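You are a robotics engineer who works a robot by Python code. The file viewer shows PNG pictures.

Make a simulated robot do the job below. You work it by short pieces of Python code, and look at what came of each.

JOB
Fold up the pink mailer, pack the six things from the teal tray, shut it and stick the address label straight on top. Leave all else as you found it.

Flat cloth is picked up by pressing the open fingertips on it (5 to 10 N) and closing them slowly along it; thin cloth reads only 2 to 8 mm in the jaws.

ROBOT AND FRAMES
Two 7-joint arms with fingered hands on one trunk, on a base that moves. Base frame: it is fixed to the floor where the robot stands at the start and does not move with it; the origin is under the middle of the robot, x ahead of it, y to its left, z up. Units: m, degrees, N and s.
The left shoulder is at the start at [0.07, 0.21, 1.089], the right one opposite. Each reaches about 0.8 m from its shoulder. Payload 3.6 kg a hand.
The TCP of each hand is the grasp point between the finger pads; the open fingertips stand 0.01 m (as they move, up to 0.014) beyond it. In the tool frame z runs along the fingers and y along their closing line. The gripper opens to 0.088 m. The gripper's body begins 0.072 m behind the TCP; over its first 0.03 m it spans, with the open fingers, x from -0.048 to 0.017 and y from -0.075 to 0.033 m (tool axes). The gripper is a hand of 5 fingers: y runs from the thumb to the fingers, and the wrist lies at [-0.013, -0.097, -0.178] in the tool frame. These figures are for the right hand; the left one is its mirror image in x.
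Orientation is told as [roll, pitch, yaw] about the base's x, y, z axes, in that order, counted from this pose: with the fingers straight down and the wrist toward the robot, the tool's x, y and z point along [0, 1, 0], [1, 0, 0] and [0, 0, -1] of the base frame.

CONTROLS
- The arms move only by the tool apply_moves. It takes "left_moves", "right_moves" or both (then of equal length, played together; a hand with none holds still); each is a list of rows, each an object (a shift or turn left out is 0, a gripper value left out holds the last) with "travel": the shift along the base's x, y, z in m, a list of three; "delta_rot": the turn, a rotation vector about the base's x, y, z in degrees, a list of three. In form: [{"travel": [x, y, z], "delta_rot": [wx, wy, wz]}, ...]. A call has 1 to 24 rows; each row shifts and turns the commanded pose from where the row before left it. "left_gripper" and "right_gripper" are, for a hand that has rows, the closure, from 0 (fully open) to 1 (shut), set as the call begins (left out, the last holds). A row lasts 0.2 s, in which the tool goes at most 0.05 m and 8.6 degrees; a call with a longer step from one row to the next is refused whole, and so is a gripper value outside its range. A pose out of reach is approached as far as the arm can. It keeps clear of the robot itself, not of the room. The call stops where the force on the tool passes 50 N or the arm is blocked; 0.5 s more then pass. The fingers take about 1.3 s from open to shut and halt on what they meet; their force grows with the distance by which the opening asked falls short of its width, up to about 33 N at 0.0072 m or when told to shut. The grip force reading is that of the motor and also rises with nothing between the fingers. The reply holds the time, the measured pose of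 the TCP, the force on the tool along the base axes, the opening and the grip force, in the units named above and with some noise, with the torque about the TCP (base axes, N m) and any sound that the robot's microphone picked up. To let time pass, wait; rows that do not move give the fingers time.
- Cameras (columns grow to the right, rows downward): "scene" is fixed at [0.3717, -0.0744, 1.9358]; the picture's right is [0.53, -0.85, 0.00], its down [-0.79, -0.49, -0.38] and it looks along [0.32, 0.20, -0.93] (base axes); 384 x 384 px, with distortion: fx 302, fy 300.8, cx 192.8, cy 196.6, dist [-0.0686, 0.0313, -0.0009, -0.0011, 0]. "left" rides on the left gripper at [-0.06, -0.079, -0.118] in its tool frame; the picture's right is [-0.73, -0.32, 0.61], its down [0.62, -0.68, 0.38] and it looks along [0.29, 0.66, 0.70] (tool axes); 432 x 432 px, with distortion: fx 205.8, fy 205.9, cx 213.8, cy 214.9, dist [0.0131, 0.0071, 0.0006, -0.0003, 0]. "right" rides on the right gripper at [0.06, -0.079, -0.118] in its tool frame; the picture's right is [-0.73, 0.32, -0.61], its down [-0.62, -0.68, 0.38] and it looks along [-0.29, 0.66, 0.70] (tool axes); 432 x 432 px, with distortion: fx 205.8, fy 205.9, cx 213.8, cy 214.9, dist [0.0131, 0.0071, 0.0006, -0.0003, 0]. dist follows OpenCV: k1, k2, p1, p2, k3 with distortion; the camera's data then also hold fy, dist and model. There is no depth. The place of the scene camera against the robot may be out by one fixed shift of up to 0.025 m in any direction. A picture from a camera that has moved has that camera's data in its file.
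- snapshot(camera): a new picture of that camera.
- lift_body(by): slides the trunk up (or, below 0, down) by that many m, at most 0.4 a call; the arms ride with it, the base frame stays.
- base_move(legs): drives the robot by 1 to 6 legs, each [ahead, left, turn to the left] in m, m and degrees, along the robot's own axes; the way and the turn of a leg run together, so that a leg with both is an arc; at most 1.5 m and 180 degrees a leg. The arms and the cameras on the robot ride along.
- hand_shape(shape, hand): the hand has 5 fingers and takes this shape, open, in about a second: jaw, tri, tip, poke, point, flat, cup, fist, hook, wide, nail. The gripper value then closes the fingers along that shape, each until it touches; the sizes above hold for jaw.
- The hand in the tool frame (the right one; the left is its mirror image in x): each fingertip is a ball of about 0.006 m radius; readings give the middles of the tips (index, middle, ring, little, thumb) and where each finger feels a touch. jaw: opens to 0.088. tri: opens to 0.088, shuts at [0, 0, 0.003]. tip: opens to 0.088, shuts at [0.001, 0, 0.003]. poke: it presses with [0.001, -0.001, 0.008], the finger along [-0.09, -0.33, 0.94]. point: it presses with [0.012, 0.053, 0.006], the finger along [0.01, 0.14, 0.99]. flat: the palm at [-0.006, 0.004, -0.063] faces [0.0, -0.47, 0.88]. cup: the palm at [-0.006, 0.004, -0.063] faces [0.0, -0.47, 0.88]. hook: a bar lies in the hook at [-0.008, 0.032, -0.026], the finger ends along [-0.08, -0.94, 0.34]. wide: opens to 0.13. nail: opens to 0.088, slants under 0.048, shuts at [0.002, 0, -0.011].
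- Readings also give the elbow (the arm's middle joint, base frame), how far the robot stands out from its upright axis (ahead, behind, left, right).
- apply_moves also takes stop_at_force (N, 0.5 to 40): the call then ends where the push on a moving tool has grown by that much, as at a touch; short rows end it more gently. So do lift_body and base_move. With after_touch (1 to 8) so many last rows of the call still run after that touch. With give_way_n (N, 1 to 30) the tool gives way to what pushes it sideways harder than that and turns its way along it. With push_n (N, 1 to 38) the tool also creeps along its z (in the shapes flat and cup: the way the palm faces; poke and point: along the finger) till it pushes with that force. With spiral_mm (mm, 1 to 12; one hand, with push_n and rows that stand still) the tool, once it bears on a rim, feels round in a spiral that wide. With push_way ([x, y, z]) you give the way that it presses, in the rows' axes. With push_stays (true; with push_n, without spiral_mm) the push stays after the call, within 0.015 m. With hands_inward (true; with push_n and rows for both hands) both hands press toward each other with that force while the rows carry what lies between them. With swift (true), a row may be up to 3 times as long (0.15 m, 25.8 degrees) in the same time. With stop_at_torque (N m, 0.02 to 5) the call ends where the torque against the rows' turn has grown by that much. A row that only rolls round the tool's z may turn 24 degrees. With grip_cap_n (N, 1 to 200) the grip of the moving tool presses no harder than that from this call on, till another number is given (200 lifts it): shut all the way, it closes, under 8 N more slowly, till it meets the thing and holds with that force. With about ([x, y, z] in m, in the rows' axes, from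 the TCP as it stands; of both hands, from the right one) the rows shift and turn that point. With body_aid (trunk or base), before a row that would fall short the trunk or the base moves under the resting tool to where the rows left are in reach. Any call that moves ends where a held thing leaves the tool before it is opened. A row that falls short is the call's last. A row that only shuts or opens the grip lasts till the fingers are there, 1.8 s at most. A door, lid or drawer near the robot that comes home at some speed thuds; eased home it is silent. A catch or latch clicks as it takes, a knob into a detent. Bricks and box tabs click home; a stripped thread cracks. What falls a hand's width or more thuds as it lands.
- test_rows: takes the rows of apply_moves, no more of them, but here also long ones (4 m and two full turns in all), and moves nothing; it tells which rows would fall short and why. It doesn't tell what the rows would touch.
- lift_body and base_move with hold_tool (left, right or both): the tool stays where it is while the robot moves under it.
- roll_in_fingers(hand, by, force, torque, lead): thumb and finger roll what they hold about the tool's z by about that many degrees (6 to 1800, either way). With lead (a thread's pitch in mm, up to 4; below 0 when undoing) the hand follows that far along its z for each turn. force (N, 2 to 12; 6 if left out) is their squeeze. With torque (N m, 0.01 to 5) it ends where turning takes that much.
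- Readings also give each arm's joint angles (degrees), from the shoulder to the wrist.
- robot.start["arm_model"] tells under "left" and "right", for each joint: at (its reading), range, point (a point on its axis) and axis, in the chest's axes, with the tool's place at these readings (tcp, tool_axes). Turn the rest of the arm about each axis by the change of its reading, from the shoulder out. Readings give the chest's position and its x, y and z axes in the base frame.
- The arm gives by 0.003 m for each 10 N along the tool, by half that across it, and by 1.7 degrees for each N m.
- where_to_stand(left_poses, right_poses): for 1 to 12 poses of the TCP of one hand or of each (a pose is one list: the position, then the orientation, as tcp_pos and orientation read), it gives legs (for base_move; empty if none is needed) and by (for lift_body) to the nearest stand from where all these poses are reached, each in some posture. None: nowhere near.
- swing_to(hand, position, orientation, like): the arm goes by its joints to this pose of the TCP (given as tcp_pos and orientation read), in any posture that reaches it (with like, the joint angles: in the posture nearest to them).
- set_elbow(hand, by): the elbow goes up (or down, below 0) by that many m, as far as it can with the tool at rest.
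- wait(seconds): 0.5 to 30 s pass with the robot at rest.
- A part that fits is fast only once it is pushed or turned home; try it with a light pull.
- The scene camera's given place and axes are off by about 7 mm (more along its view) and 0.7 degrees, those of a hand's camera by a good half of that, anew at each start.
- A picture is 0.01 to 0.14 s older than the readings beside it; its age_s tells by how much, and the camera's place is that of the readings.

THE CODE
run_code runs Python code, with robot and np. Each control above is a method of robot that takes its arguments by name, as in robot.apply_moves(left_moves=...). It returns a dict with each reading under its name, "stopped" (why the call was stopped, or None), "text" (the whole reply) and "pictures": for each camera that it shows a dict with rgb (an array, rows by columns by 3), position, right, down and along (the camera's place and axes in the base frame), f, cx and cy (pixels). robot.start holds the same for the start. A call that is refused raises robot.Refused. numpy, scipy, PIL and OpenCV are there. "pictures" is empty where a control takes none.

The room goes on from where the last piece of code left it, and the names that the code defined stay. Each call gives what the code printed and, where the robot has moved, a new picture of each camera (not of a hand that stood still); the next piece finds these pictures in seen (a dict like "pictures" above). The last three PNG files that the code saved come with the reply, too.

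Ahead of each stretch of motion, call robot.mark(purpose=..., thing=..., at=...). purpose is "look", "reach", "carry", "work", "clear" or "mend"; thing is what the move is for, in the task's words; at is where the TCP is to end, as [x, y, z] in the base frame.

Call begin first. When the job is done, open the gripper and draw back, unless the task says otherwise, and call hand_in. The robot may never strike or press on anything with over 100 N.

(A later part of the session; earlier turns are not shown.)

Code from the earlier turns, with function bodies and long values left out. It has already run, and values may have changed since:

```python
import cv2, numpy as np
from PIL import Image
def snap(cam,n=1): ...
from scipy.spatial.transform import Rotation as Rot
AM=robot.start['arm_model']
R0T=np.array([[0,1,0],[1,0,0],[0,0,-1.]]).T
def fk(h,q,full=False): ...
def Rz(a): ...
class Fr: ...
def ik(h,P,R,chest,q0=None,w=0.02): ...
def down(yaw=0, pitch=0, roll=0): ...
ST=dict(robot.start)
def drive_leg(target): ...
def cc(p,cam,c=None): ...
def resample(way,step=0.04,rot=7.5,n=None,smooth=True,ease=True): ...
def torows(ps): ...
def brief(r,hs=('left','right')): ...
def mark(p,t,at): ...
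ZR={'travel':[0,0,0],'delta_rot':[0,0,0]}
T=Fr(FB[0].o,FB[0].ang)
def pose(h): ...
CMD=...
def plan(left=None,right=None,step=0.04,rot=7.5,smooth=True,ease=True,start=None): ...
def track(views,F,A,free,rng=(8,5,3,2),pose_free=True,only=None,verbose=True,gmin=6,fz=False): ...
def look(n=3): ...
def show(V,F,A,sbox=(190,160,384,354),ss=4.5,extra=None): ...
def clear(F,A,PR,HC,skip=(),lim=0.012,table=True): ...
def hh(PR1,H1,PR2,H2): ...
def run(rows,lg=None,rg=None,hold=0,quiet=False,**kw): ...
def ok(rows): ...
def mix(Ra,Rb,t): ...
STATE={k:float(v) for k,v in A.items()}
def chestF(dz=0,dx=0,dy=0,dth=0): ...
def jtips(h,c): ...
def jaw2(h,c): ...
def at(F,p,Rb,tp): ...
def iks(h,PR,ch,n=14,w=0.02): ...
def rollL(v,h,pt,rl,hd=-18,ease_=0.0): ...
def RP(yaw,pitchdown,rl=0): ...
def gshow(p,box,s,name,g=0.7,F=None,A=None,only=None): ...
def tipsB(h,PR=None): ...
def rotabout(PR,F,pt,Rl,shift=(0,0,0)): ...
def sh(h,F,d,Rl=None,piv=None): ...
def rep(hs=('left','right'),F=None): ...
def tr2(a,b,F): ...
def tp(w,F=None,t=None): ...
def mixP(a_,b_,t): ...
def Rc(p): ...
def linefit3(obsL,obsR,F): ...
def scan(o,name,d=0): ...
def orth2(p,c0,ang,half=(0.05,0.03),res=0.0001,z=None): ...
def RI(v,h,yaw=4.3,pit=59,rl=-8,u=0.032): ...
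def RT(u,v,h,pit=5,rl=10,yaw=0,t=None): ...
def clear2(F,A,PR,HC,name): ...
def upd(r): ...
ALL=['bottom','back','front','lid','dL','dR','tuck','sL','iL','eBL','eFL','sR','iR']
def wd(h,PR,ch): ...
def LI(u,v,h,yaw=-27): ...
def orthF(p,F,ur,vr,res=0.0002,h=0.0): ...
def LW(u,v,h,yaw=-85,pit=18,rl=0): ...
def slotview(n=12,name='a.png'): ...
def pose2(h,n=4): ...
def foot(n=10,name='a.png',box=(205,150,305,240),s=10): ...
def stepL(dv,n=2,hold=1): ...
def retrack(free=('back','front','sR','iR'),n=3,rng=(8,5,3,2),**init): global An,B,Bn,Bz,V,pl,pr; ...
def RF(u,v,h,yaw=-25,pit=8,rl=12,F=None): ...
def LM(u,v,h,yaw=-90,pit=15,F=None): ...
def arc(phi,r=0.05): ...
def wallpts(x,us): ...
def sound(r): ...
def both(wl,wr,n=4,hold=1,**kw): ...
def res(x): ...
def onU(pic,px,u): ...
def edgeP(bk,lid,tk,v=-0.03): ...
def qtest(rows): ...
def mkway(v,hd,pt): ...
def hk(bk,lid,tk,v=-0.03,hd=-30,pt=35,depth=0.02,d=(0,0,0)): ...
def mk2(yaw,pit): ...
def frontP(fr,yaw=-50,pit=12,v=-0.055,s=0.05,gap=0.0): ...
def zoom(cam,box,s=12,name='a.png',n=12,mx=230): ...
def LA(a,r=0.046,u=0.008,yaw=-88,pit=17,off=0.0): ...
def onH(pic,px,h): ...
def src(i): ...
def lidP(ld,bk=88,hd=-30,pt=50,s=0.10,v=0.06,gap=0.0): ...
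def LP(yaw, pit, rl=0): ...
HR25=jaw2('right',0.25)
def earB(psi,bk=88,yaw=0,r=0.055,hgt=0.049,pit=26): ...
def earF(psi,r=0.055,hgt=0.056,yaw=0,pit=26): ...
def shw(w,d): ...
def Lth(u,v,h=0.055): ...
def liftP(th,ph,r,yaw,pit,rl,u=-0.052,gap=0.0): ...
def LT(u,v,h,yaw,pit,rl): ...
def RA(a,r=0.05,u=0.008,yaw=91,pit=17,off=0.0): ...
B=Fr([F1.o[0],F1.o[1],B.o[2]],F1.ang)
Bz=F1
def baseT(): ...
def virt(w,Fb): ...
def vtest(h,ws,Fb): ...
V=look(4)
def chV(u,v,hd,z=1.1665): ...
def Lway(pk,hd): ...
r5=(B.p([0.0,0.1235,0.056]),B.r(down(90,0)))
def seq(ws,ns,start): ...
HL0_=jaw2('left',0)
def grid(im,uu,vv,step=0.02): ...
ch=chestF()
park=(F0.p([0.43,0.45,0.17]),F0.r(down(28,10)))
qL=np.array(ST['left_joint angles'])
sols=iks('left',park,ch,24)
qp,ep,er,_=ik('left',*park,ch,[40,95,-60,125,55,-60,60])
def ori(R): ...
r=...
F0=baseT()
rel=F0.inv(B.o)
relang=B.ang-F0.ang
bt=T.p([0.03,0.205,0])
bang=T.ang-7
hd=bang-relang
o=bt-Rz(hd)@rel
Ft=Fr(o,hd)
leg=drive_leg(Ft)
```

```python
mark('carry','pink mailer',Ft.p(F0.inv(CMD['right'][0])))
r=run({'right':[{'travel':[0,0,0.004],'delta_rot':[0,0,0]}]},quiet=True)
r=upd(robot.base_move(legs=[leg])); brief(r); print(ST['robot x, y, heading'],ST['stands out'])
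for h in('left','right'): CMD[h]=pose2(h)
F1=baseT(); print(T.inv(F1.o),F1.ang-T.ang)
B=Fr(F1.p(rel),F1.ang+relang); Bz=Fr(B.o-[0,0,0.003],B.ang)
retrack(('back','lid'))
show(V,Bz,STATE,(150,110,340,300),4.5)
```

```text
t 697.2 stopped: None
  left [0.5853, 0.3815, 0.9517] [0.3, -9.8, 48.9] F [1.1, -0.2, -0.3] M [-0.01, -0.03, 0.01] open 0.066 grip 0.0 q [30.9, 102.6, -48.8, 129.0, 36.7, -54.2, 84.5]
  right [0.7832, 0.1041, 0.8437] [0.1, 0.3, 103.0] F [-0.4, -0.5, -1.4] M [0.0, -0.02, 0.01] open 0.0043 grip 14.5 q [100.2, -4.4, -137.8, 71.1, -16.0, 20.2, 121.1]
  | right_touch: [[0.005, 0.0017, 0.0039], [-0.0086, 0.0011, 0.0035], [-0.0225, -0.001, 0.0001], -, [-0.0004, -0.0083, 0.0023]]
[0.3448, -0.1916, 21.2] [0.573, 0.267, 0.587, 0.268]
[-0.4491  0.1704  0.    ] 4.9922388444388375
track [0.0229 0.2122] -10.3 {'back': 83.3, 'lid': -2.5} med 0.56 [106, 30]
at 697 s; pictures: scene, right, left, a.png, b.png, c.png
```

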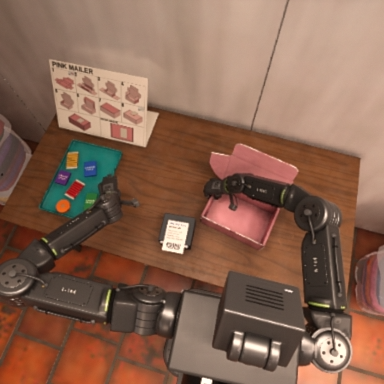

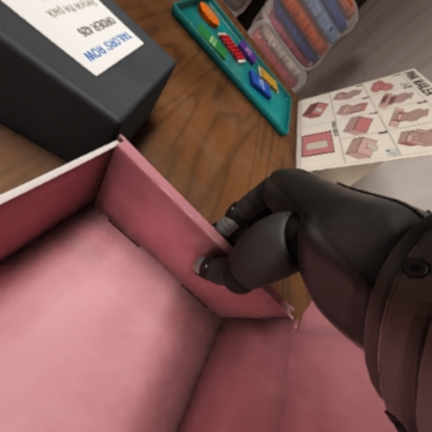

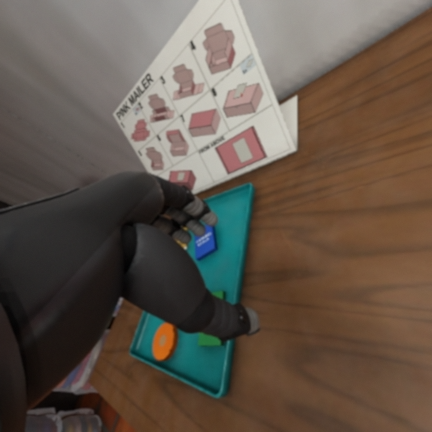

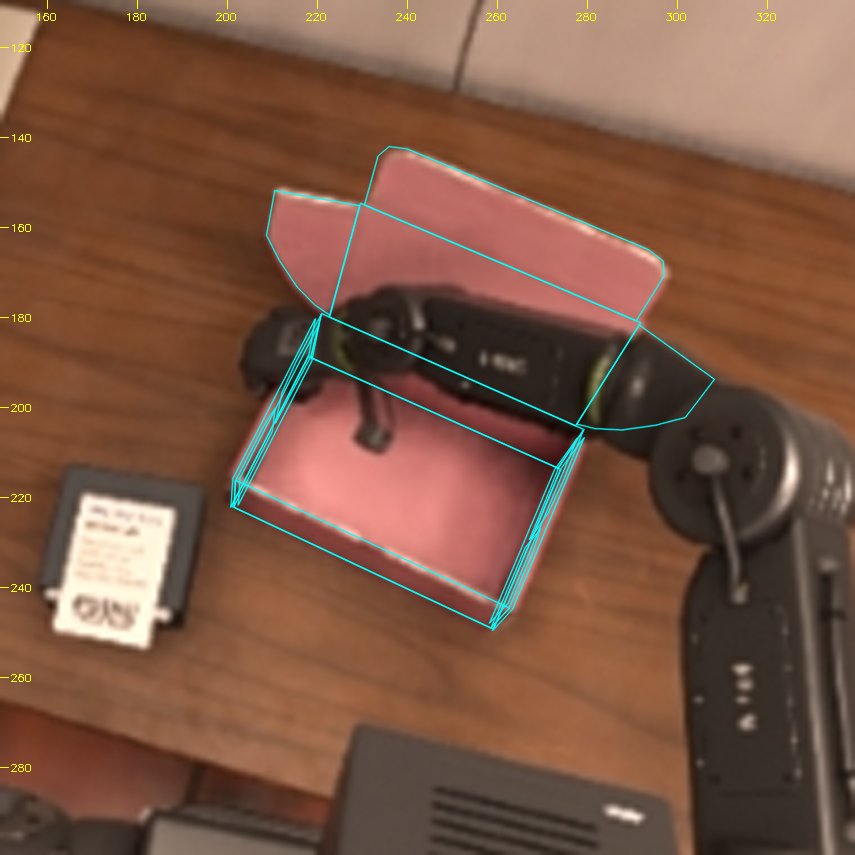

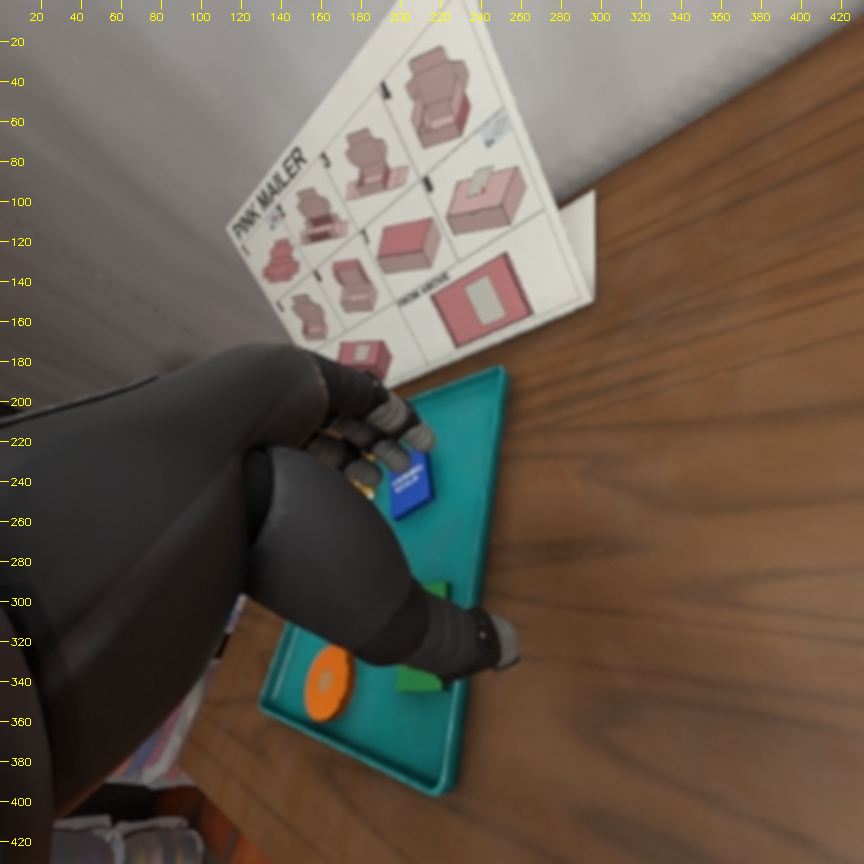

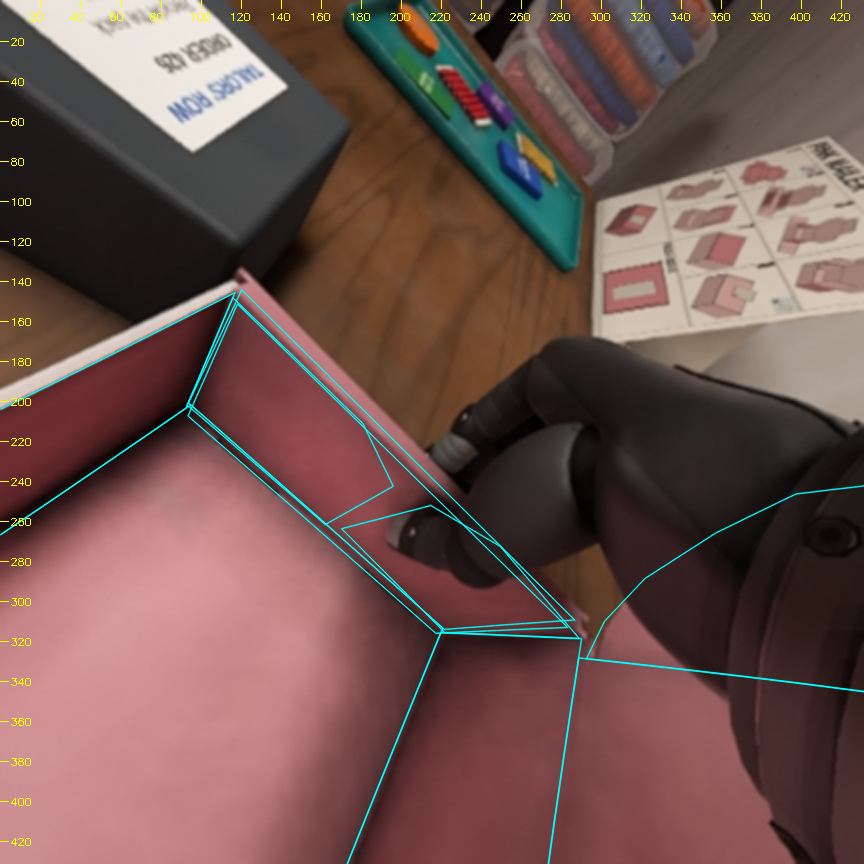

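```python
pl1=cc(snap('left',16),'left'); pr1=cc(snap('right',16),'right'); ps1=cc(snap('scene',12),'scene')
src_=np.float32([[113,113],[225,-12],[296,150],[170,202]]); dst=np.float32([[0,0],[1100,0],[1100,800],[0,800]])
Hm=cv2.getPerspectiveTransform(src_,dst); Image.fromarray(cv2.warpPerspective(pl1['rgb'],Hm,(1100,800),flags=cv2.INTER_CUBIC)).save('a.png')
ITEMS={'blue':((0.058,0.865),24),'green':((-0.081,0.803),13),'purple':((-0.013,0.961),0),'yellow':((0.075,0.959),112),'red':((-0.047,0.888),77),'tin':((-0.129,0.904),60)}
def cyc(nm,ph=0,bv=0.0):
    (u,v),y=ITEMS[nm]; g=(T.p([u,v,0.006]),T.r(down(y))); a=(T.p([u,v,0.10]),g[1])
    p=(B.p([0,bv,0.01]),B.r(down(ph))); b=(B.p([0,bv,0.13]),p[1]); m=mixP(a,b,0.5); m=(np.r_[m[0][:2],T.o[2]+0.14],m[1])
    return [a,g,a,m,b,p,b,m,a]
for st in [(-0.45,0.05,0),(-0.45,0.10,0),(-0.47,0.08,0),(-0.45,0.08,8)]:
    Fb=Fr(B.p([st[0],st[1],0]),B.ang+st[2]); print(st,T.inv(Fb.o).round(3))
    for nm,bv in [('blue',-0.06),('green',0.06),('purple',0),('yellow',0),('red',0),('tin',0)]:
        print('   ',nm,vtest('left',cyc(nm,0,bv),Fb)[:150])
```

```text
(-0.45, 0.05, 0) [-0.411  0.342  0.   ]
    blue every row is in reach
    green left hand would fall short: row 4, 5, 6, 7, 8, 9 (row 4: joint 4 at its end (1 is at the shoulder); short by 0.18 m and 8.0 degrees; another posture o
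    purple left hand would fall short: row 4, 5, 8, 9 (row 4: joint 4 at its end (1 is at the shoulder); short by 0.013 m and 0.0 degrees; another posture of the
    yellow left hand would fall short: row 2, 5, 6, 7, 8 (row 2: joint 1 at its end (1 is at the shoulder); short by 0.042 m and 0.0 degrees; another posture of 
    red left hand would fall short: row 4, 5, 6, 7, 8, 9 (row 4: joint 4, 6 at its end (1 is at the shoulder); short by 0.145 m and 18.0 degrees; another post
    tin left hand would fall short: row 4, 5, 6, 7, 8, 9 (row 4: joint 4 at its end (1 is at the shoulder); short by 0.236 m and 23.0 degrees; another posture
(-0.45, 0.1, 0) [-0.402  0.391  0.   ]
    blue every row is in reach
    green left hand would fall short: row 4, 5, 6, 7, 8, 9 (row 4: joint 4 at its end (1 is at the shoulder); short by 0.247 m and 11.0 degrees; another posture
    purple left hand would fall short: row 4, 5, 6, 8, 9 (row 4: joint 4 at its end (1 is at the shoulder); short by 0.089 m and 2.0 degrees; another posture of 
    yellow left hand would fall short: row 2, 5, 6, 7, 8 (row 2: joint 1 at its end (1 is at the shoulder); short by 0.016 m and 0.0 degrees; another posture of 
    red left hand would fall short: row 4, 5, 6, 7, 8, 9 (row 4: joint 4, 6 at its end (1 is at the shoulder); short by 0.208 m and 27.0 degrees; another post
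    tin left hand would fall short: row 4, 5, 6, 7, 8, 9 (row 4: joint 4 at its end (1 is at the shoulder); short by 0.3 m and 29.0 degrees; another posture o
(-0.47, 0.08, 0) [-0.425  0.375  0.   ]
    blue left hand would fall short: row 5, 6, 7, 8 (row 5: the arm would meet the other arm; short by 0.196 m and 10.0 degrees; another posture of the arm rea
    green left hand would fall short: row 4, 5, 6, 7, 8, 9 (row 4: joint 4 at its end (1 is at the shoulder); short by 0.203 m and 9.0 degrees; another posture 
    purple left hand would fall short: row 5, 6, 8, 9 (row 5: joint 4 at its end (1 is at the shoulder); short by 0.363 m and 4.0 degrees; another posture of the
    yellow left hand would fall short: row 2, 5, 6, 7, 8 (row 2: joint 1 at its end (1 is at the shoulder); short by 0.041 m and 0.0 degrees; another posture of 
    red left hand would fall short: row 4, 5, 6, 7, 8, 9 (row 4: joint 4, 6 at its end (1 is at the shoulder); short by 0.122 m and 15.0 degrees; another post
    tin left hand would fall short: row 4, 5, 6, 7, 8, 9 (row 4: joint 4 at its end (1 is at the shoulder); short by 0.261 m and 26.0 degrees; another posture
(-0.45, 0.08, 8) [-0.406  0.371  0.   ]
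    blue every row is in reach
    green left hand would fall short: row 4, 5, 6, 7, 8, 9 (row 4: joint 4 at its end (1 is at the shoulder); short by 0.202 m and 9.0 degrees; another posture 
    purple every row is in reach
    yellow left hand would fall short: row 4, 9 (row 4: joint 3, 6 at its end (1 is at the shoulder); short by 0.303 m and 49.0 degrees; another posture of the a
    red left hand would fall short: row 5, 6, 7, 8, 9 (row 5: joint 2, 6 at its end (1 is at the shoulder); short by 0.312 m and 39.0 degrees; another posture
    tin left hand would fall short: row 4, 5, 6, 7, 8, 9 (row 4: joint 4 at its end (1 is at the shoulder); short by 0.265 m and 26.0 degrees; another posture
at 697 s; pictures: scene, a.png
```

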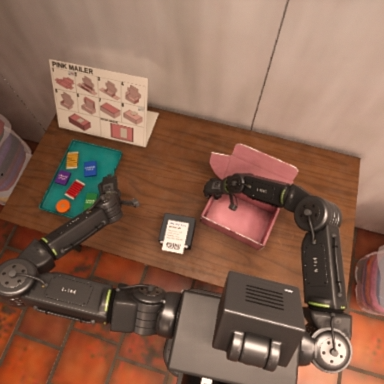

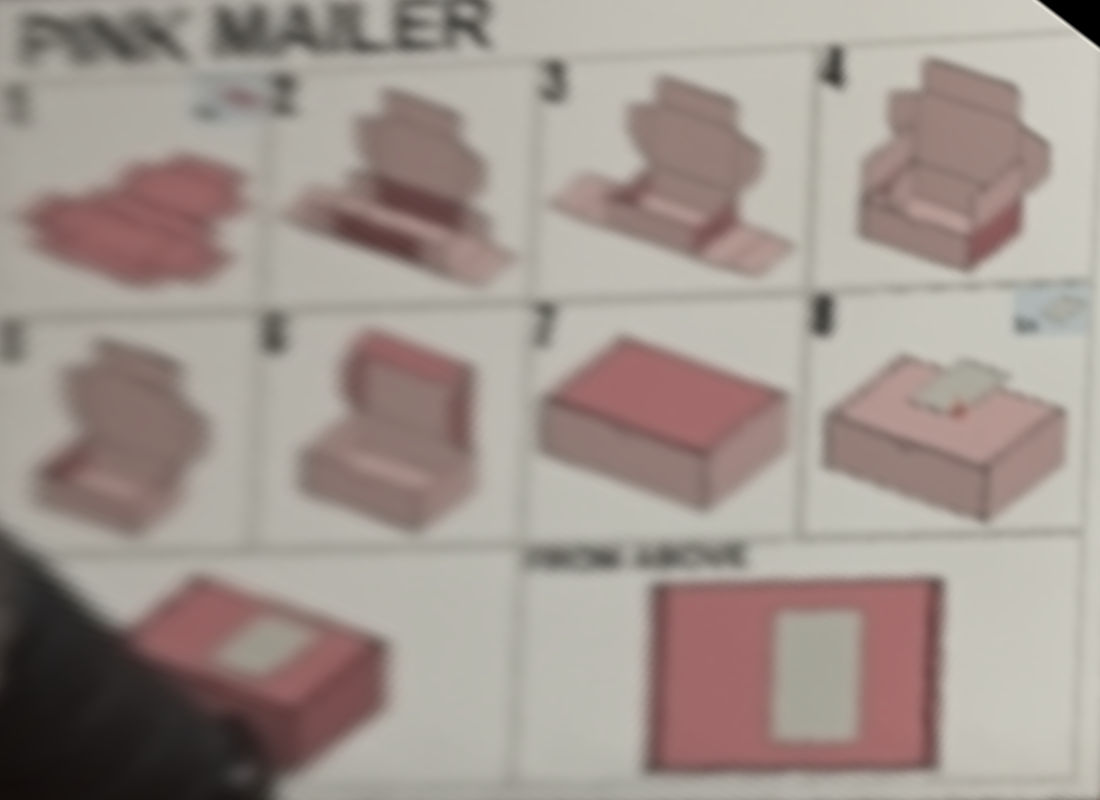

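```python
WR={'left':np.array([0.013,-0.097,-0.178]),'right':np.array([-0.013,-0.097,-0.178])}
def polar(a,b,Fb,n=4,bulge=0.0,lift=0.0,h='left'):
    S=Fb.p([0.067,0.21 if h=='left' else -0.21,0]); out=[]
    wa,wb=a[0]+a[1]@WR[h]-S,b[0]+b[1]@WR[h]-S
    ra,rb=np.hypot(*wa[:2]),np.hypot(*wb[:2]); ta,tb=np.arctan2(wa[1],wa[0]),np.arctan2(wb[1],wb[0])
    for t in np.linspace(0,1,n+2)[1:-1]:
        R=mix(a[1],b[1],t); r_=ra+(rb-ra)*t+bulge*np.sin(np.pi*t); th=ta+(tb-ta)*t
        w=S+[r_*np.cos(th),r_*np.sin(th),wa[2]+(wb[2]-wa[2])*t+lift*np.sin(np.pi*t)]
        out.append((w-R@WR[h],R))
    return out
def cyc(nm,Fb,ph=0,bv=0.0):
    (u,v),y=ITEMS[nm]; g=(T.p([u,v,0.006]),T.r(down(y))); a=(T.p([u,v,0.08]),g[1])
    p=(B.p([0,bv,0.01]),B.r(down(ph))); b=(B.p([0,bv,0.115]),p[1]); m=polar(a,b,Fb,4,0.02,0.02)
    return [a,g,a]+m+[b,p,b]+m[::-1]+[a]
for st in [(-0.45,0.05,0),(-0.47,0.08,0),(-0.47,0.08,10),(-0.49,0.10,10),(-0.49,0.14,10)]:
    Fb=Fr(B.p([st[0],st[1],0]),B.ang+st[2]); print(st,T.inv(Fb.o).round(3))
    for nm,bv in [('blue',-0.06),('green',0.06),('purple',0),('yellow',0),('red',0),('tin',0)]:
        print('   ',nm,vtest('left',cyc(nm,Fb,0,bv),Fb)[16:170])
gshow(pl1,(200,115,280,185),12,'a.png',g=0.9)
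```

```text
(-0.45, 0.05, 0) [-0.411  0.342  0.   ]
    blue fall short: row 7, 8, 9, 10, 11, 12 (row 7: the arm would meet the other arm; short by 0.14 m and 6.0 degrees; another posture of the arm reaches the last
    green fall short: row 8, 9, 11, 12, 13 (row 8: the arm would meet the other arm; short by 0.079 m and 3.0 degrees; another posture of the arm reaches the last p
    purple fall short: row 7, 8, 9, 10, 11, 12 (row 7: the arm would meet the other arm; short by 0.05 m and 1.0 degrees; another posture of the arm reaches the last
    yellow fall short: row 2, 3, 6, 7, 8, 9, 10, 11, 12, 13 (row 2: joint 1 at its end (1 is at the shoulder); short by 0.044 m and 0.0 degrees; another posture of t
    red fall short: row 7, 8, 9, 10, 11 (row 7: the arm would meet the other arm; short by 0.031 m and 3.0 degrees; another posture of the arm reaches the last po
    tin fall short: row 8, 9, 10, 11 (row 8: the arm would meet the other arm; short by 0.158 m and 13.0 degrees; another posture of the arm reaches the last pose
(-0.47, 0.08, 0) [-0.425  0.375  0.   ]
    blue fall short: row 7, 8, 9, 10, 11, 12 (row 7: the arm would meet the other arm; short by 0.159 m and 6.0 degrees; another posture of the arm reaches the las
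    green fall short: row 8, 9, 10, 11 (row 8: the arm would meet the other arm; short by 0.123 m and 4.0 degrees; another posture of the arm reaches the last pose;
    purple fall short: row 7, 8, 9, 10, 11, 12 (row 7: the arm would meet the other arm; short by 0.084 m and 1.0 degrees; another posture of the arm reaches the las
    yellow fall short: row 2, 3, 6, 7, 8, 9, 10, 11, 12, 13 (row 2: joint 1 at its end (1 is at the shoulder); short by 0.043 m and 0.0 degrees; another posture of t
    red fall short: row 7, 8, 9, 10, 11, 12 (row 7: the arm would meet the other arm; short by 0.099 m and 11.0 degrees; another posture of the arm reaches the la
    tin fall short: row 7, 8, 9, 10, 11 (row 7: the arm would meet the other arm; short by 0.049 m and 4.0 degrees; another posture of the arm reaches the last po
(-0.47, 0.08, 10) [-0.425  0.375  0.   ]
    blue fall short: row 6, 7, 8, 9, 10, 11, 12, 13 (row 6: the arm would meet the other arm; short by 0.079 m and 4.0 degrees; another posture of the arm reaches 
    green fall short: row 7, 8, 9, 10, 11, 12 (row 7: the arm would meet the other arm; short by 0.069 m and 3.0 degrees; another posture of the arm reaches the las
    purple fall short: row 7, 8, 9, 10, 11, 12 (row 7: the arm would meet the other arm; short by 0.171 m and 2.0 degrees; another posture of the arm reaches the las
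    yellow fall short: row 7, 8, 9, 10, 11, 12 (row 7: the arm would meet the other arm; short by 0.163 m and 24.0 degrees; another posture of the arm reaches the la
    red fall short: row 6, 7, 8, 9, 10, 11, 12, 13 (row 6: joint 1, 2 at its end (1 is at the shoulder); short by 0.089 m and 10.0 degrees; another posture of the
    tin fall short: row 7, 8, 9, 10, 11, 12 (row 7: the arm would meet the other arm; short by 0.157 m and 13.0 degrees; another posture of the arm reaches the la
(-0.49, 0.1, 10) [-0.441  0.398  0.   ]
    blue fall short: row 6, 7, 8, 9, 10, 11, 12, 13 (row 6: the arm would meet the other arm; short by 0.089 m and 3.0 degrees; another posture of the arm reaches 
    green fall short: row 7, 8, 9, 10, 11, 12 (row 7: the arm would meet the other arm; short by 0.09 m and 4.0 degrees; another posture of the arm reaches the last
    purple fall short: row 7, 8, 9, 10, 11, 12 (row 7: the arm would meet the other arm; short by 0.179 m and 2.0 degrees; another posture of the arm reaches the las
    yellow fall short: row 7, 8, 9, 10, 11, 12 (row 7: the arm would meet the other arm; short by 0.165 m and 24.0 degrees; another posture of the arm reaches the la
    red fall short: row 6, 7, 8, 9, 10, 11, 12, 13 (row 6: joint 1, 2 at its end (1 is at the shoulder); short by 0.13 m and 14.0 degrees; another posture of the 
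    tin fall short: row 7, 8, 9, 10, 11, 12 (row 7: the arm would meet the other arm; short by 0.182 m and 15.0 degrees; another posture of the arm reaches the la
(-0.49, 0.14, 10) [-0.434  0.437  0.   ]
    blue fall short: row 6, 7, 8, 9, 10, 11, 12, 13 (row 6: the arm would meet the other arm; short by 0.127 m and 5.0 degrees; another posture of the arm reaches 
    green fall short: row 7, 8, 9, 10, 11, 12 (row 7: the arm would meet the other arm; short by 0.124 m and 4.0 degrees; another posture of the arm reaches the las
    purple fall short: row 6, 7, 8, 9, 10, 11, 12 (row 6: the arm would meet the other arm; short by 0.028 m and 0.0 degrees; another posture of the arm reaches the 
    yellow fall short: row 6, 7, 8, 9, 10, 11, 12 (row 6: the arm would meet the other arm; short by 0.034 m and 5.0 degrees; another posture of the arm reaches the 
    red fall short: row 5, 6, 7, 8, 9, 10, 11, 12, 13 (row 5: joint 1, 2 at its end (1 is at the shoulder); short by 0.007 m and 1.0 degrees; another posture of t
    tin fall short: row 6, 7, 8, 9, 10, 11, 12 (row 6: the arm would meet the other arm; short by 0.035 m and 3.0 degrees; another posture of the arm reaches the
at 697 s; pictures: scene, a.png
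```

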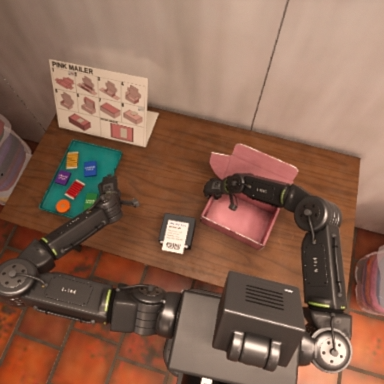

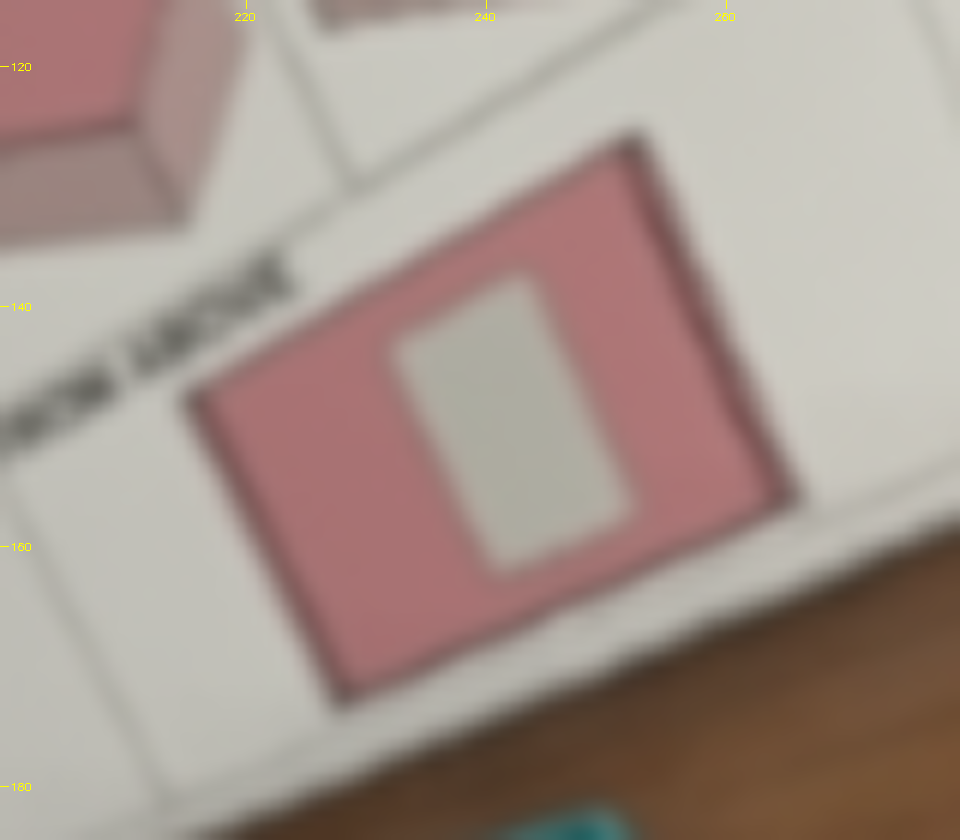

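```python
bq=np.float32([[178,400],[642,125],[806,505],[335,716]]); lq=np.float32([[388,346],[528,266],[640,516],[498,582]])
Hm=cv2.getPerspectiveTransform(bq,np.float32([[0.0825,0.129],[0.0825,-0.129],[-0.0825,-0.129],[-0.0825,0.129]]))
LQ=cv2.perspectiveTransform(lq[None],Hm)[0]; print(LQ.round(4),LQ.mean(0).round(4))
Fb=Fr(B.p([-0.46,0.07,0]),B.ang+3); print(T.inv(Fb.o),Fb.ang-T.ang)
Rpark=(B.p([0.02,-0.29,0.16]),B.r(down(90,30))); Rp0=virt(Rpark,Fb); print(B.inv(Rp0[0]))
w0=shw(CMD['right'],(0,0,-0.004)); w1=shw(CMD['right'],(0,0,0.055)); w2=mixP(w1,Rp0,0.4); w2=(B.p([-0.0,-0.08,0.16]),w2[1]); w3=(B.p([0.02,-0.25,0.17]),mix(w1[1],Rp0[1],0.8))
rows=plan(right=[w1,w2,w3,Rp0],start={'right':w0}); print(len(rows['right']),qtest(rows))
HR5=jaw2('right',0.5)
for w in resample([w0,w1,w2,w3,Rp0],0.04,7.5): print(B.inv(w[0]).round(3),clear(Bz,STATE,w,HR5,lim=0.02,skip=('eFL','eBL','eBR','eFR')))
```

```text
[[ 0.0567  0.0166]
 [ 0.0569 -0.0595]
 [-0.0575 -0.0592]
 [-0.0573  0.0171]] [-0.0003 -0.0213]
[-0.4173  0.3631  0.    ] -7.2655005986428485
[ 0.0885 -0.3752  0.16  ]
16 right hand would fall short: row 16 (row 16: joint 3, 6 at its end (1 is at the shoulder); short by 0.017 m and 1.0 degrees; no clear posture reaches the last pose from h
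[0.01  0.125 0.056] {'sL': (19, 'f0'), 'iL': (15, 't0')}
[0.01  0.125 0.076] {'sL': (19, 'f0'), 'iL': (15, 't0')}
[0.01  0.125 0.115] {}
[0.008 0.094 0.136] {}
[0.006 0.055 0.144] {}
[0.004 0.017 0.15 ] {}
[ 0.002 -0.022  0.155] {}
[ 0.    -0.062  0.158] {}
[ 0.    -0.101  0.162] {}
[ 0.002 -0.14   0.165] {}
[ 0.006 -0.179  0.168] {}
[ 0.013 -0.218  0.169] {}
[ 0.022 -0.256  0.17 ] {}
[ 0.036 -0.293  0.169] {}
[ 0.055 -0.327  0.166] {}
[ 0.077 -0.36   0.162] {}
[ 0.089 -0.375  0.16 ] {}
at 697 s; pictures: scene
```

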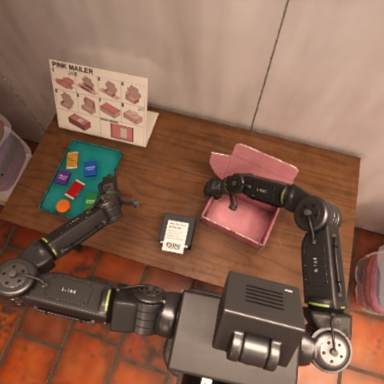

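```python
LAB_TARGET=(0.0,-0.021)
print(np.array(AM['right']['tool_axes'])@np.array(AM['right']['axis'][6]))
def chB(u,v,hd=0,z=1.1665): return Fr(np.r_[B.p([u,v,0])[:2],z],B.ang+hd)
def best(h,w,ch,q0s):
    out=[]
    for q0 in q0s:
        q,ep,er,pts=ik(h,*w,ch,q0,w=0.05)
        if ep<0.002 and er<1: out.append((q,pts))
    if not out: return None
    lo,hi=np.array(AM[h]['range']).T
    q,pts=min(out,key=lambda s:np.max(np.abs((s[0]-(lo+hi)/2)/((hi-lo)/2))))
    return q.round(0).astype(int).tolist(),round(float(np.linalg.norm(pts[5]-pts[1])),3)
Q0=[[90,20,-120,70,0,40,90],[80,50,-100,70,40,-50,60],[100,40,-130,60,-30,50,120],[70,40,-90,60,90,-50,0]]
for su,z in [(-0.45,1.1665),(-0.41,1.1665),(-0.41,1.25)]:
  for hd,p in [(90,0),(90,15),(90,30),(75,15),(75,25),(60,25)]:
    R=down(hd,p); w=at(B,[0.10,-0.19,0.17],R,jtips('right',0)[1]); w2=at(B,[0.0,-0.122,0.085],R,jtips('right',0)[1])
    print(su,z,hd,p,best('right',w,chB(su,0,0,z),Q0),best('right',w2,chB(su,0,0,z),Q0))
```

```text
[0.     0.6018 0.7987]
-0.45 1.1665 90 0 ([99, 51, -111, 77, -44, 66, 103], 0.504) ([69, 59, -85, 106, 106, -55, -55], 0.408)
-0.45 1.1665 90 15 ([90, 53, -105, 71, -31, 68, 89], 0.52) ([69, 62, -92, 100, -49, 47, 100], 0.431)
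-0.45 1.1665 90 30 ([80, 52, -100, 63, -17, 73, 77], 0.541) ([60, 60, -89, 91, -27, 51, 77], 0.461)
-0.45 1.1665 75 15 ([83, 62, -94, 87, -43, 52, 108], 0.473) ([38, 65, -58, 111, 105, -42, -53], 0.386)
-0.45 1.1665 75 25 ([76, 63, -90, 84, -30, 51, 95], 0.482) ([56, 68, -86, 107, -39, 30, 94], 0.402)
-0.45 1.1665 60 25 ([74, 71, -91, 100, -39, 31, 110], 0.429) ([23, 69, -52, 119, 99, -20, -45], 0.356)
-0.41 1.1665 90 0 ([99, 58, -108, 90, -50, 64, 109], 0.465) ([66, 65, -84, 115, 102, -53, -50], 0.37)
-0.41 1.1665 90 15 ([88, 61, -102, 84, -36, 64, 94], 0.483) ([66, 67, -91, 109, -53, 44, 103], 0.395)
-0.41 1.1665 90 30 ([78, 60, -97, 77, -20, 68, 79], 0.505) ([55, 66, -86, 100, -29, 47, 77], 0.428)
-0.41 1.1665 75 15 ([81, 69, -93, 98, -46, 49, 112], 0.436) ([36, 71, -60, 120, 104, -37, -51], 0.351)
-0.41 1.1665 75 25 ([72, 70, -87, 95, -33, 48, 97], 0.447) ([53, 74, -86, 115, -40, 26, 93], 0.37)
-0.41 1.1665 60 25 ([71, 77, -89, 109, -42, 28, 112], 0.394) ([67, 77, -108, 126, -25, 2, 84], 0.325)
-0.41 1.25 90 0 ([85, 56, -103, 86, -54, 58, 103], 0.478) ([52, 60, -80, 107, 97, -49, -57], 0.404)
-0.41 1.25 90 15 ([76, 57, -99, 77, -36, 60, 85], 0.503) ([54, 61, -89, 98, -51, 41, 91], 0.436)
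-0.41 1.25 90 30 ([68, 54, -97, 66, -17, 68, 68], 0.533) ([48, 58, -88, 87, -25, 49, 64], 0.475)
-0.41 1.25 75 15 ([68, 65, -90, 92, -45, 44, 101], 0.458) ([21, 62, -53, 109, 101, -37, -63], 0.397)
-0.41 1.25 75 25 ([60, 65, -85, 87, -29, 46, 84], 0.474) ([42, 65, -85, 102, -30, 26, 74], 0.42)
-0.41 1.25 60 25 ([56, 71, -85, 101, -31, 25, 93], 0.425) ([33, 68, -80, 112, -15, 6, 62], 0.381)
at 697 s; pictures: none, as the robot has not moved
```

```python
Rpark=(B.p([0.0,-0.25,0.17]),B.r(down(78,15))); Rp0=virt(Rpark,Fb); print(B.inv(Rp0[0]))
w2=(B.p([-0.0,-0.08,0.16]),mix(w1[1],Rp0[1],0.4)); w3=(B.p([0.015,-0.24,0.17]),mix(w1[1],Rp0[1],0.8))
rows=ok(plan(right=[w1,w2,w3,Rp0],start={'right':w0},step=0.045))
mark('clear','pink mailer',Rp0[0])
r=run({'right':torows([CMD['right'],w0])},quiet=True)
r=run({'right':[ZR]},rg=0.45,quiet=True); print(r['right_opening'],sound(r))
r=run(rows); print(sound(r))
retrack(('back','lid'))
show(V,Bz,STATE,(150,110,340,300),4.5)
```

```text
[ 0.0605 -0.3403  0.17  ]
TEST 14 rows: every row is in reach
right fingertips at the last pose, as now bent (base frame): [[0.876, -0.346, 0.955], [0.889, -0.347, 0.956], [0.904, -0.347, 0.959], [0.913, -0.318, 0.977], [0.881, -0.364, 0.953]]
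0.0487 []
t 704.3 stopped: None
  right [0.8787, -0.3526, 0.9533] [0.0, -15.0, 95.9] F [0.5, -0.3, 0.5] M [-0.03, 0.0, 0.01] open 0.0486 grip 0.1 q [105.2, 83.0, -118.6, 96.1, -35.8, 59.8, 96.0]
  | right joints allow a turn about the tool's z of: [50.0, -40.0]
  err right [-1.3  0.8 -1.2] [-0.1 -0.1 -0.2]
[]
track [0.0187 0.2149] -10.6 {'back': 79.7, 'lid': 1.7} med 0.43 [206, 224]
at 704 s; pictures: scene, right, a.png, b.png, c.png
```

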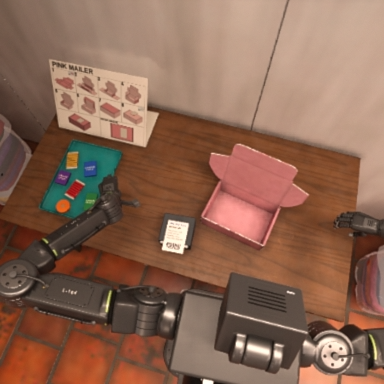

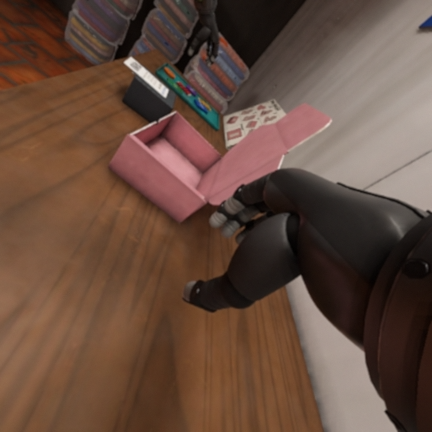

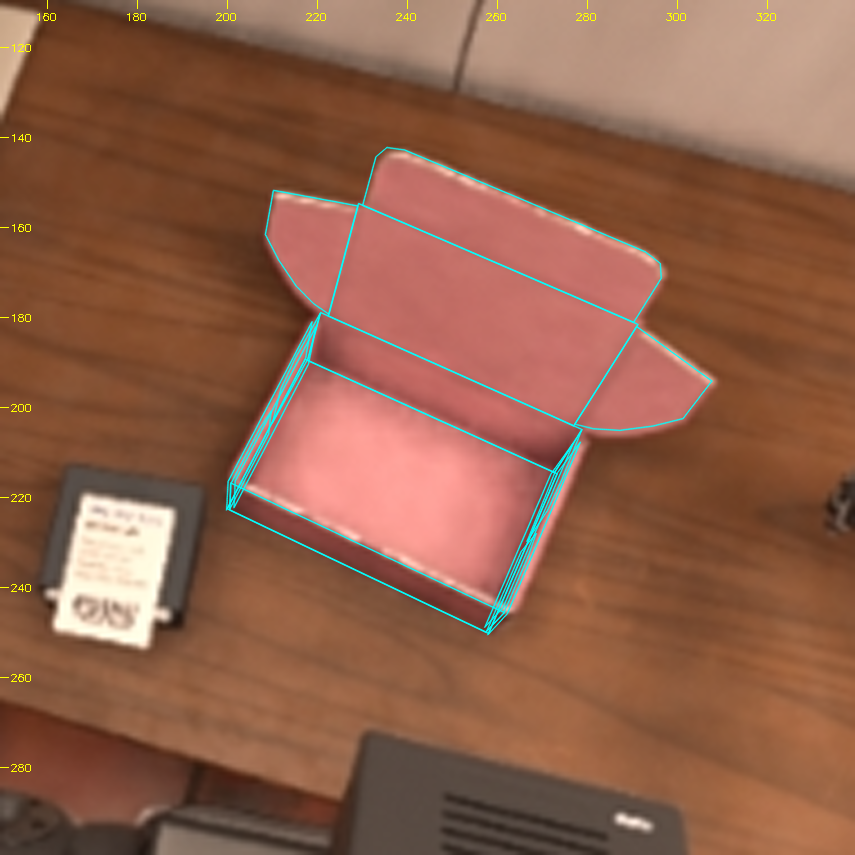

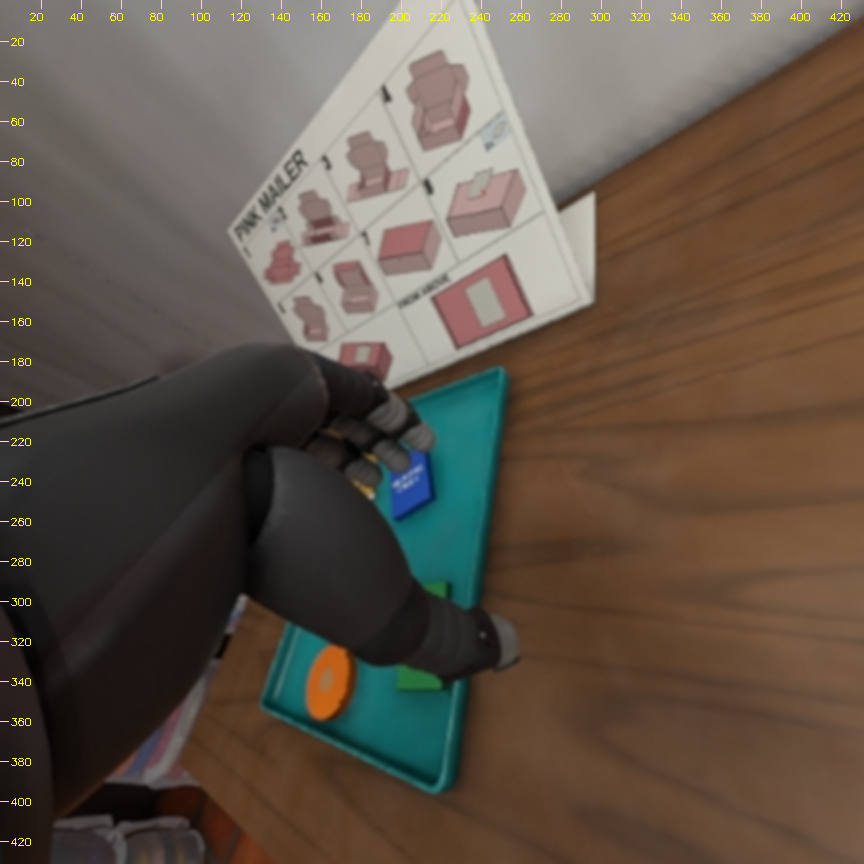

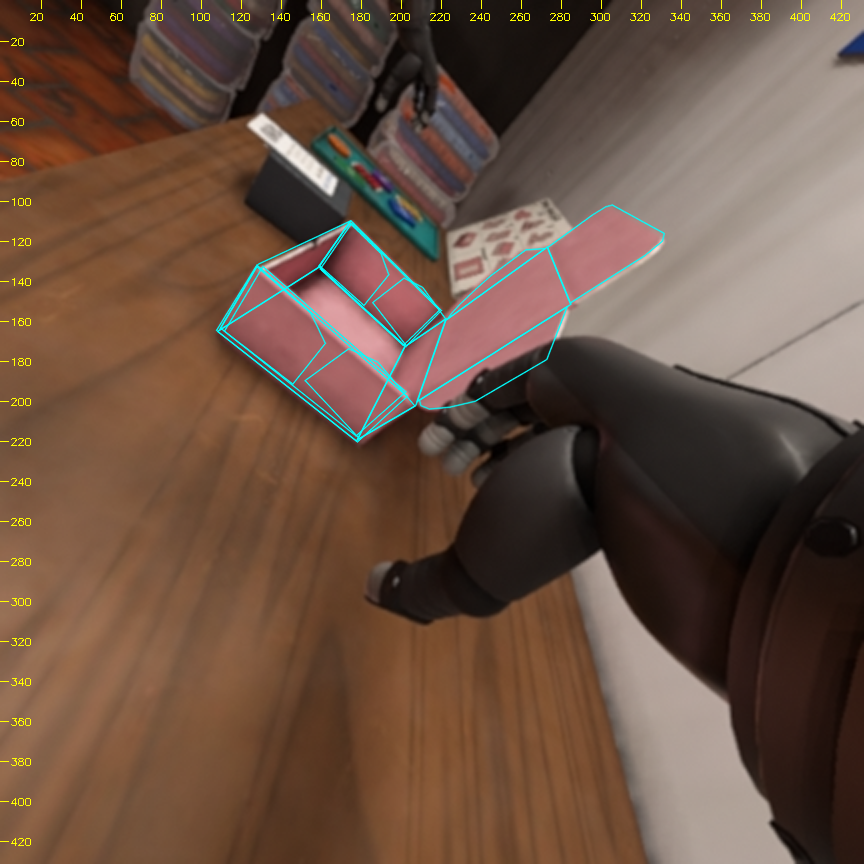

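```python
V=look(10)
for sel in ([V[0]],[V[2]]):
    track(sel,Bz,STATE,['back','lid','front','sL','sR','tuck','dL','dR'],only=ALL,rng=(5,3,2))
print(ALL)
pl=cc(V[1][1],'left'); pr=cc(V[2][1],'right'); ps=cc(V[0][1],'scene')
a=grid(*orthF(ps,T,(-0.19,0.19),(0.74,1.04),0.0004,0.008)); b=grid(*orthF(pl,T,(-0.19,0.19),(0.74,1.04),0.0004,0.008))
Image.fromarray(np.hstack([a,b])).save('a.png')
gshow(pr,(100,90,340,230),6,'b.png',g=0.8)
for st in [(-0.45,0.05,0),(-0.46,0.07,3),(-0.47,0.08,10),(-0.46,0.12,3)]:
    Fb=Fr(B.p([st[0],st[1],0]),B.ang+st[2]); print(st,T.inv(Fb.o).round(3))
    for nm,bv in [('blue',-0.06),('green',0.06),('purple',0),('yellow',0),('red',0),('tin',0)]:
        print('   ',nm,vtest('left',cyc(nm,Fb,0,bv),Fb)[10:170])
```

```text
track [0.0183 0.2162] -10.6 {'back': 79.1, 'lid': 2.8, 'front': 89.4, 'sL': 90.2, 'sR': 88.0, 'tuck': -2.3, 'dL': -0.2, 'dR': 8.2} med 0.25 [241]
track [0.0193 0.2119] -10.4 {'back': 80.8, 'lid': 1.2, 'front': 90.9, 'sL': 80.0, 'sR': 86.7, 'tuck': -4.8, 'dL': 7.6, 'dR': 0.6} med 0.21 [247]
['bottom', 'back', 'front', 'lid', 'dL', 'dR', 'tuck', 'sL', 'iL', 'eBL', 'eFL', 'sR', 'iR']
(-0.45, 0.05, 0) [-0.414  0.347  0.   ]
    blue is in reach
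    green is in reach
    purple is in reach
    yellow would fall short: row 2, 3, 6, 7, 8, 9, 10, 11, 12, 13 (row 2: joint 1 at its end (1 is at the shoulder); short by 0.043 m and 0.0 degrees; another posture of t
    red is in reach
    tin is in reach
(-0.46, 0.07, 3) [-0.421  0.368  0.   ]
    blue is in reach
    green is in reach
    purple is in reach
    yellow is in reach
    red is in reach
    tin is in reach
(-0.47, 0.08, 10) [-0.429  0.38   0.   ]
    blue is in reach
    green is in reach
    purple is in reach
    yellow is in reach
    red would fall short: row 6, 7, 8, 9, 10, 11, 12, 13 (row 6: joint 1, 2 at its end (1 is at the shoulder); short by 0.093 m and 11.0 degrees; another posture of the
    tin is in reach
(-0.46, 0.12, 3) [-0.411  0.417  0.   ]
    blue is in reach
    green is in reach
    purple is in reach
    yellow would fall short: row 2, 5, 6, 7, 8, 9, 10, 11, 12, 13, 14 (row 2: joint 1 at its end (1 is at the shoulder); short by 0.03 m and 0.0 degrees; another posture o
    red would fall short: row 6, 7, 8, 9, 10, 11, 12 (row 6: joint 1, 2 at its end (1 is at the shoulder); short by 0.041 m and 4.0 degrees; another posture of the arm 
    tin is in reach
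at 704 s; pictures: scene, a.png, b.png
```

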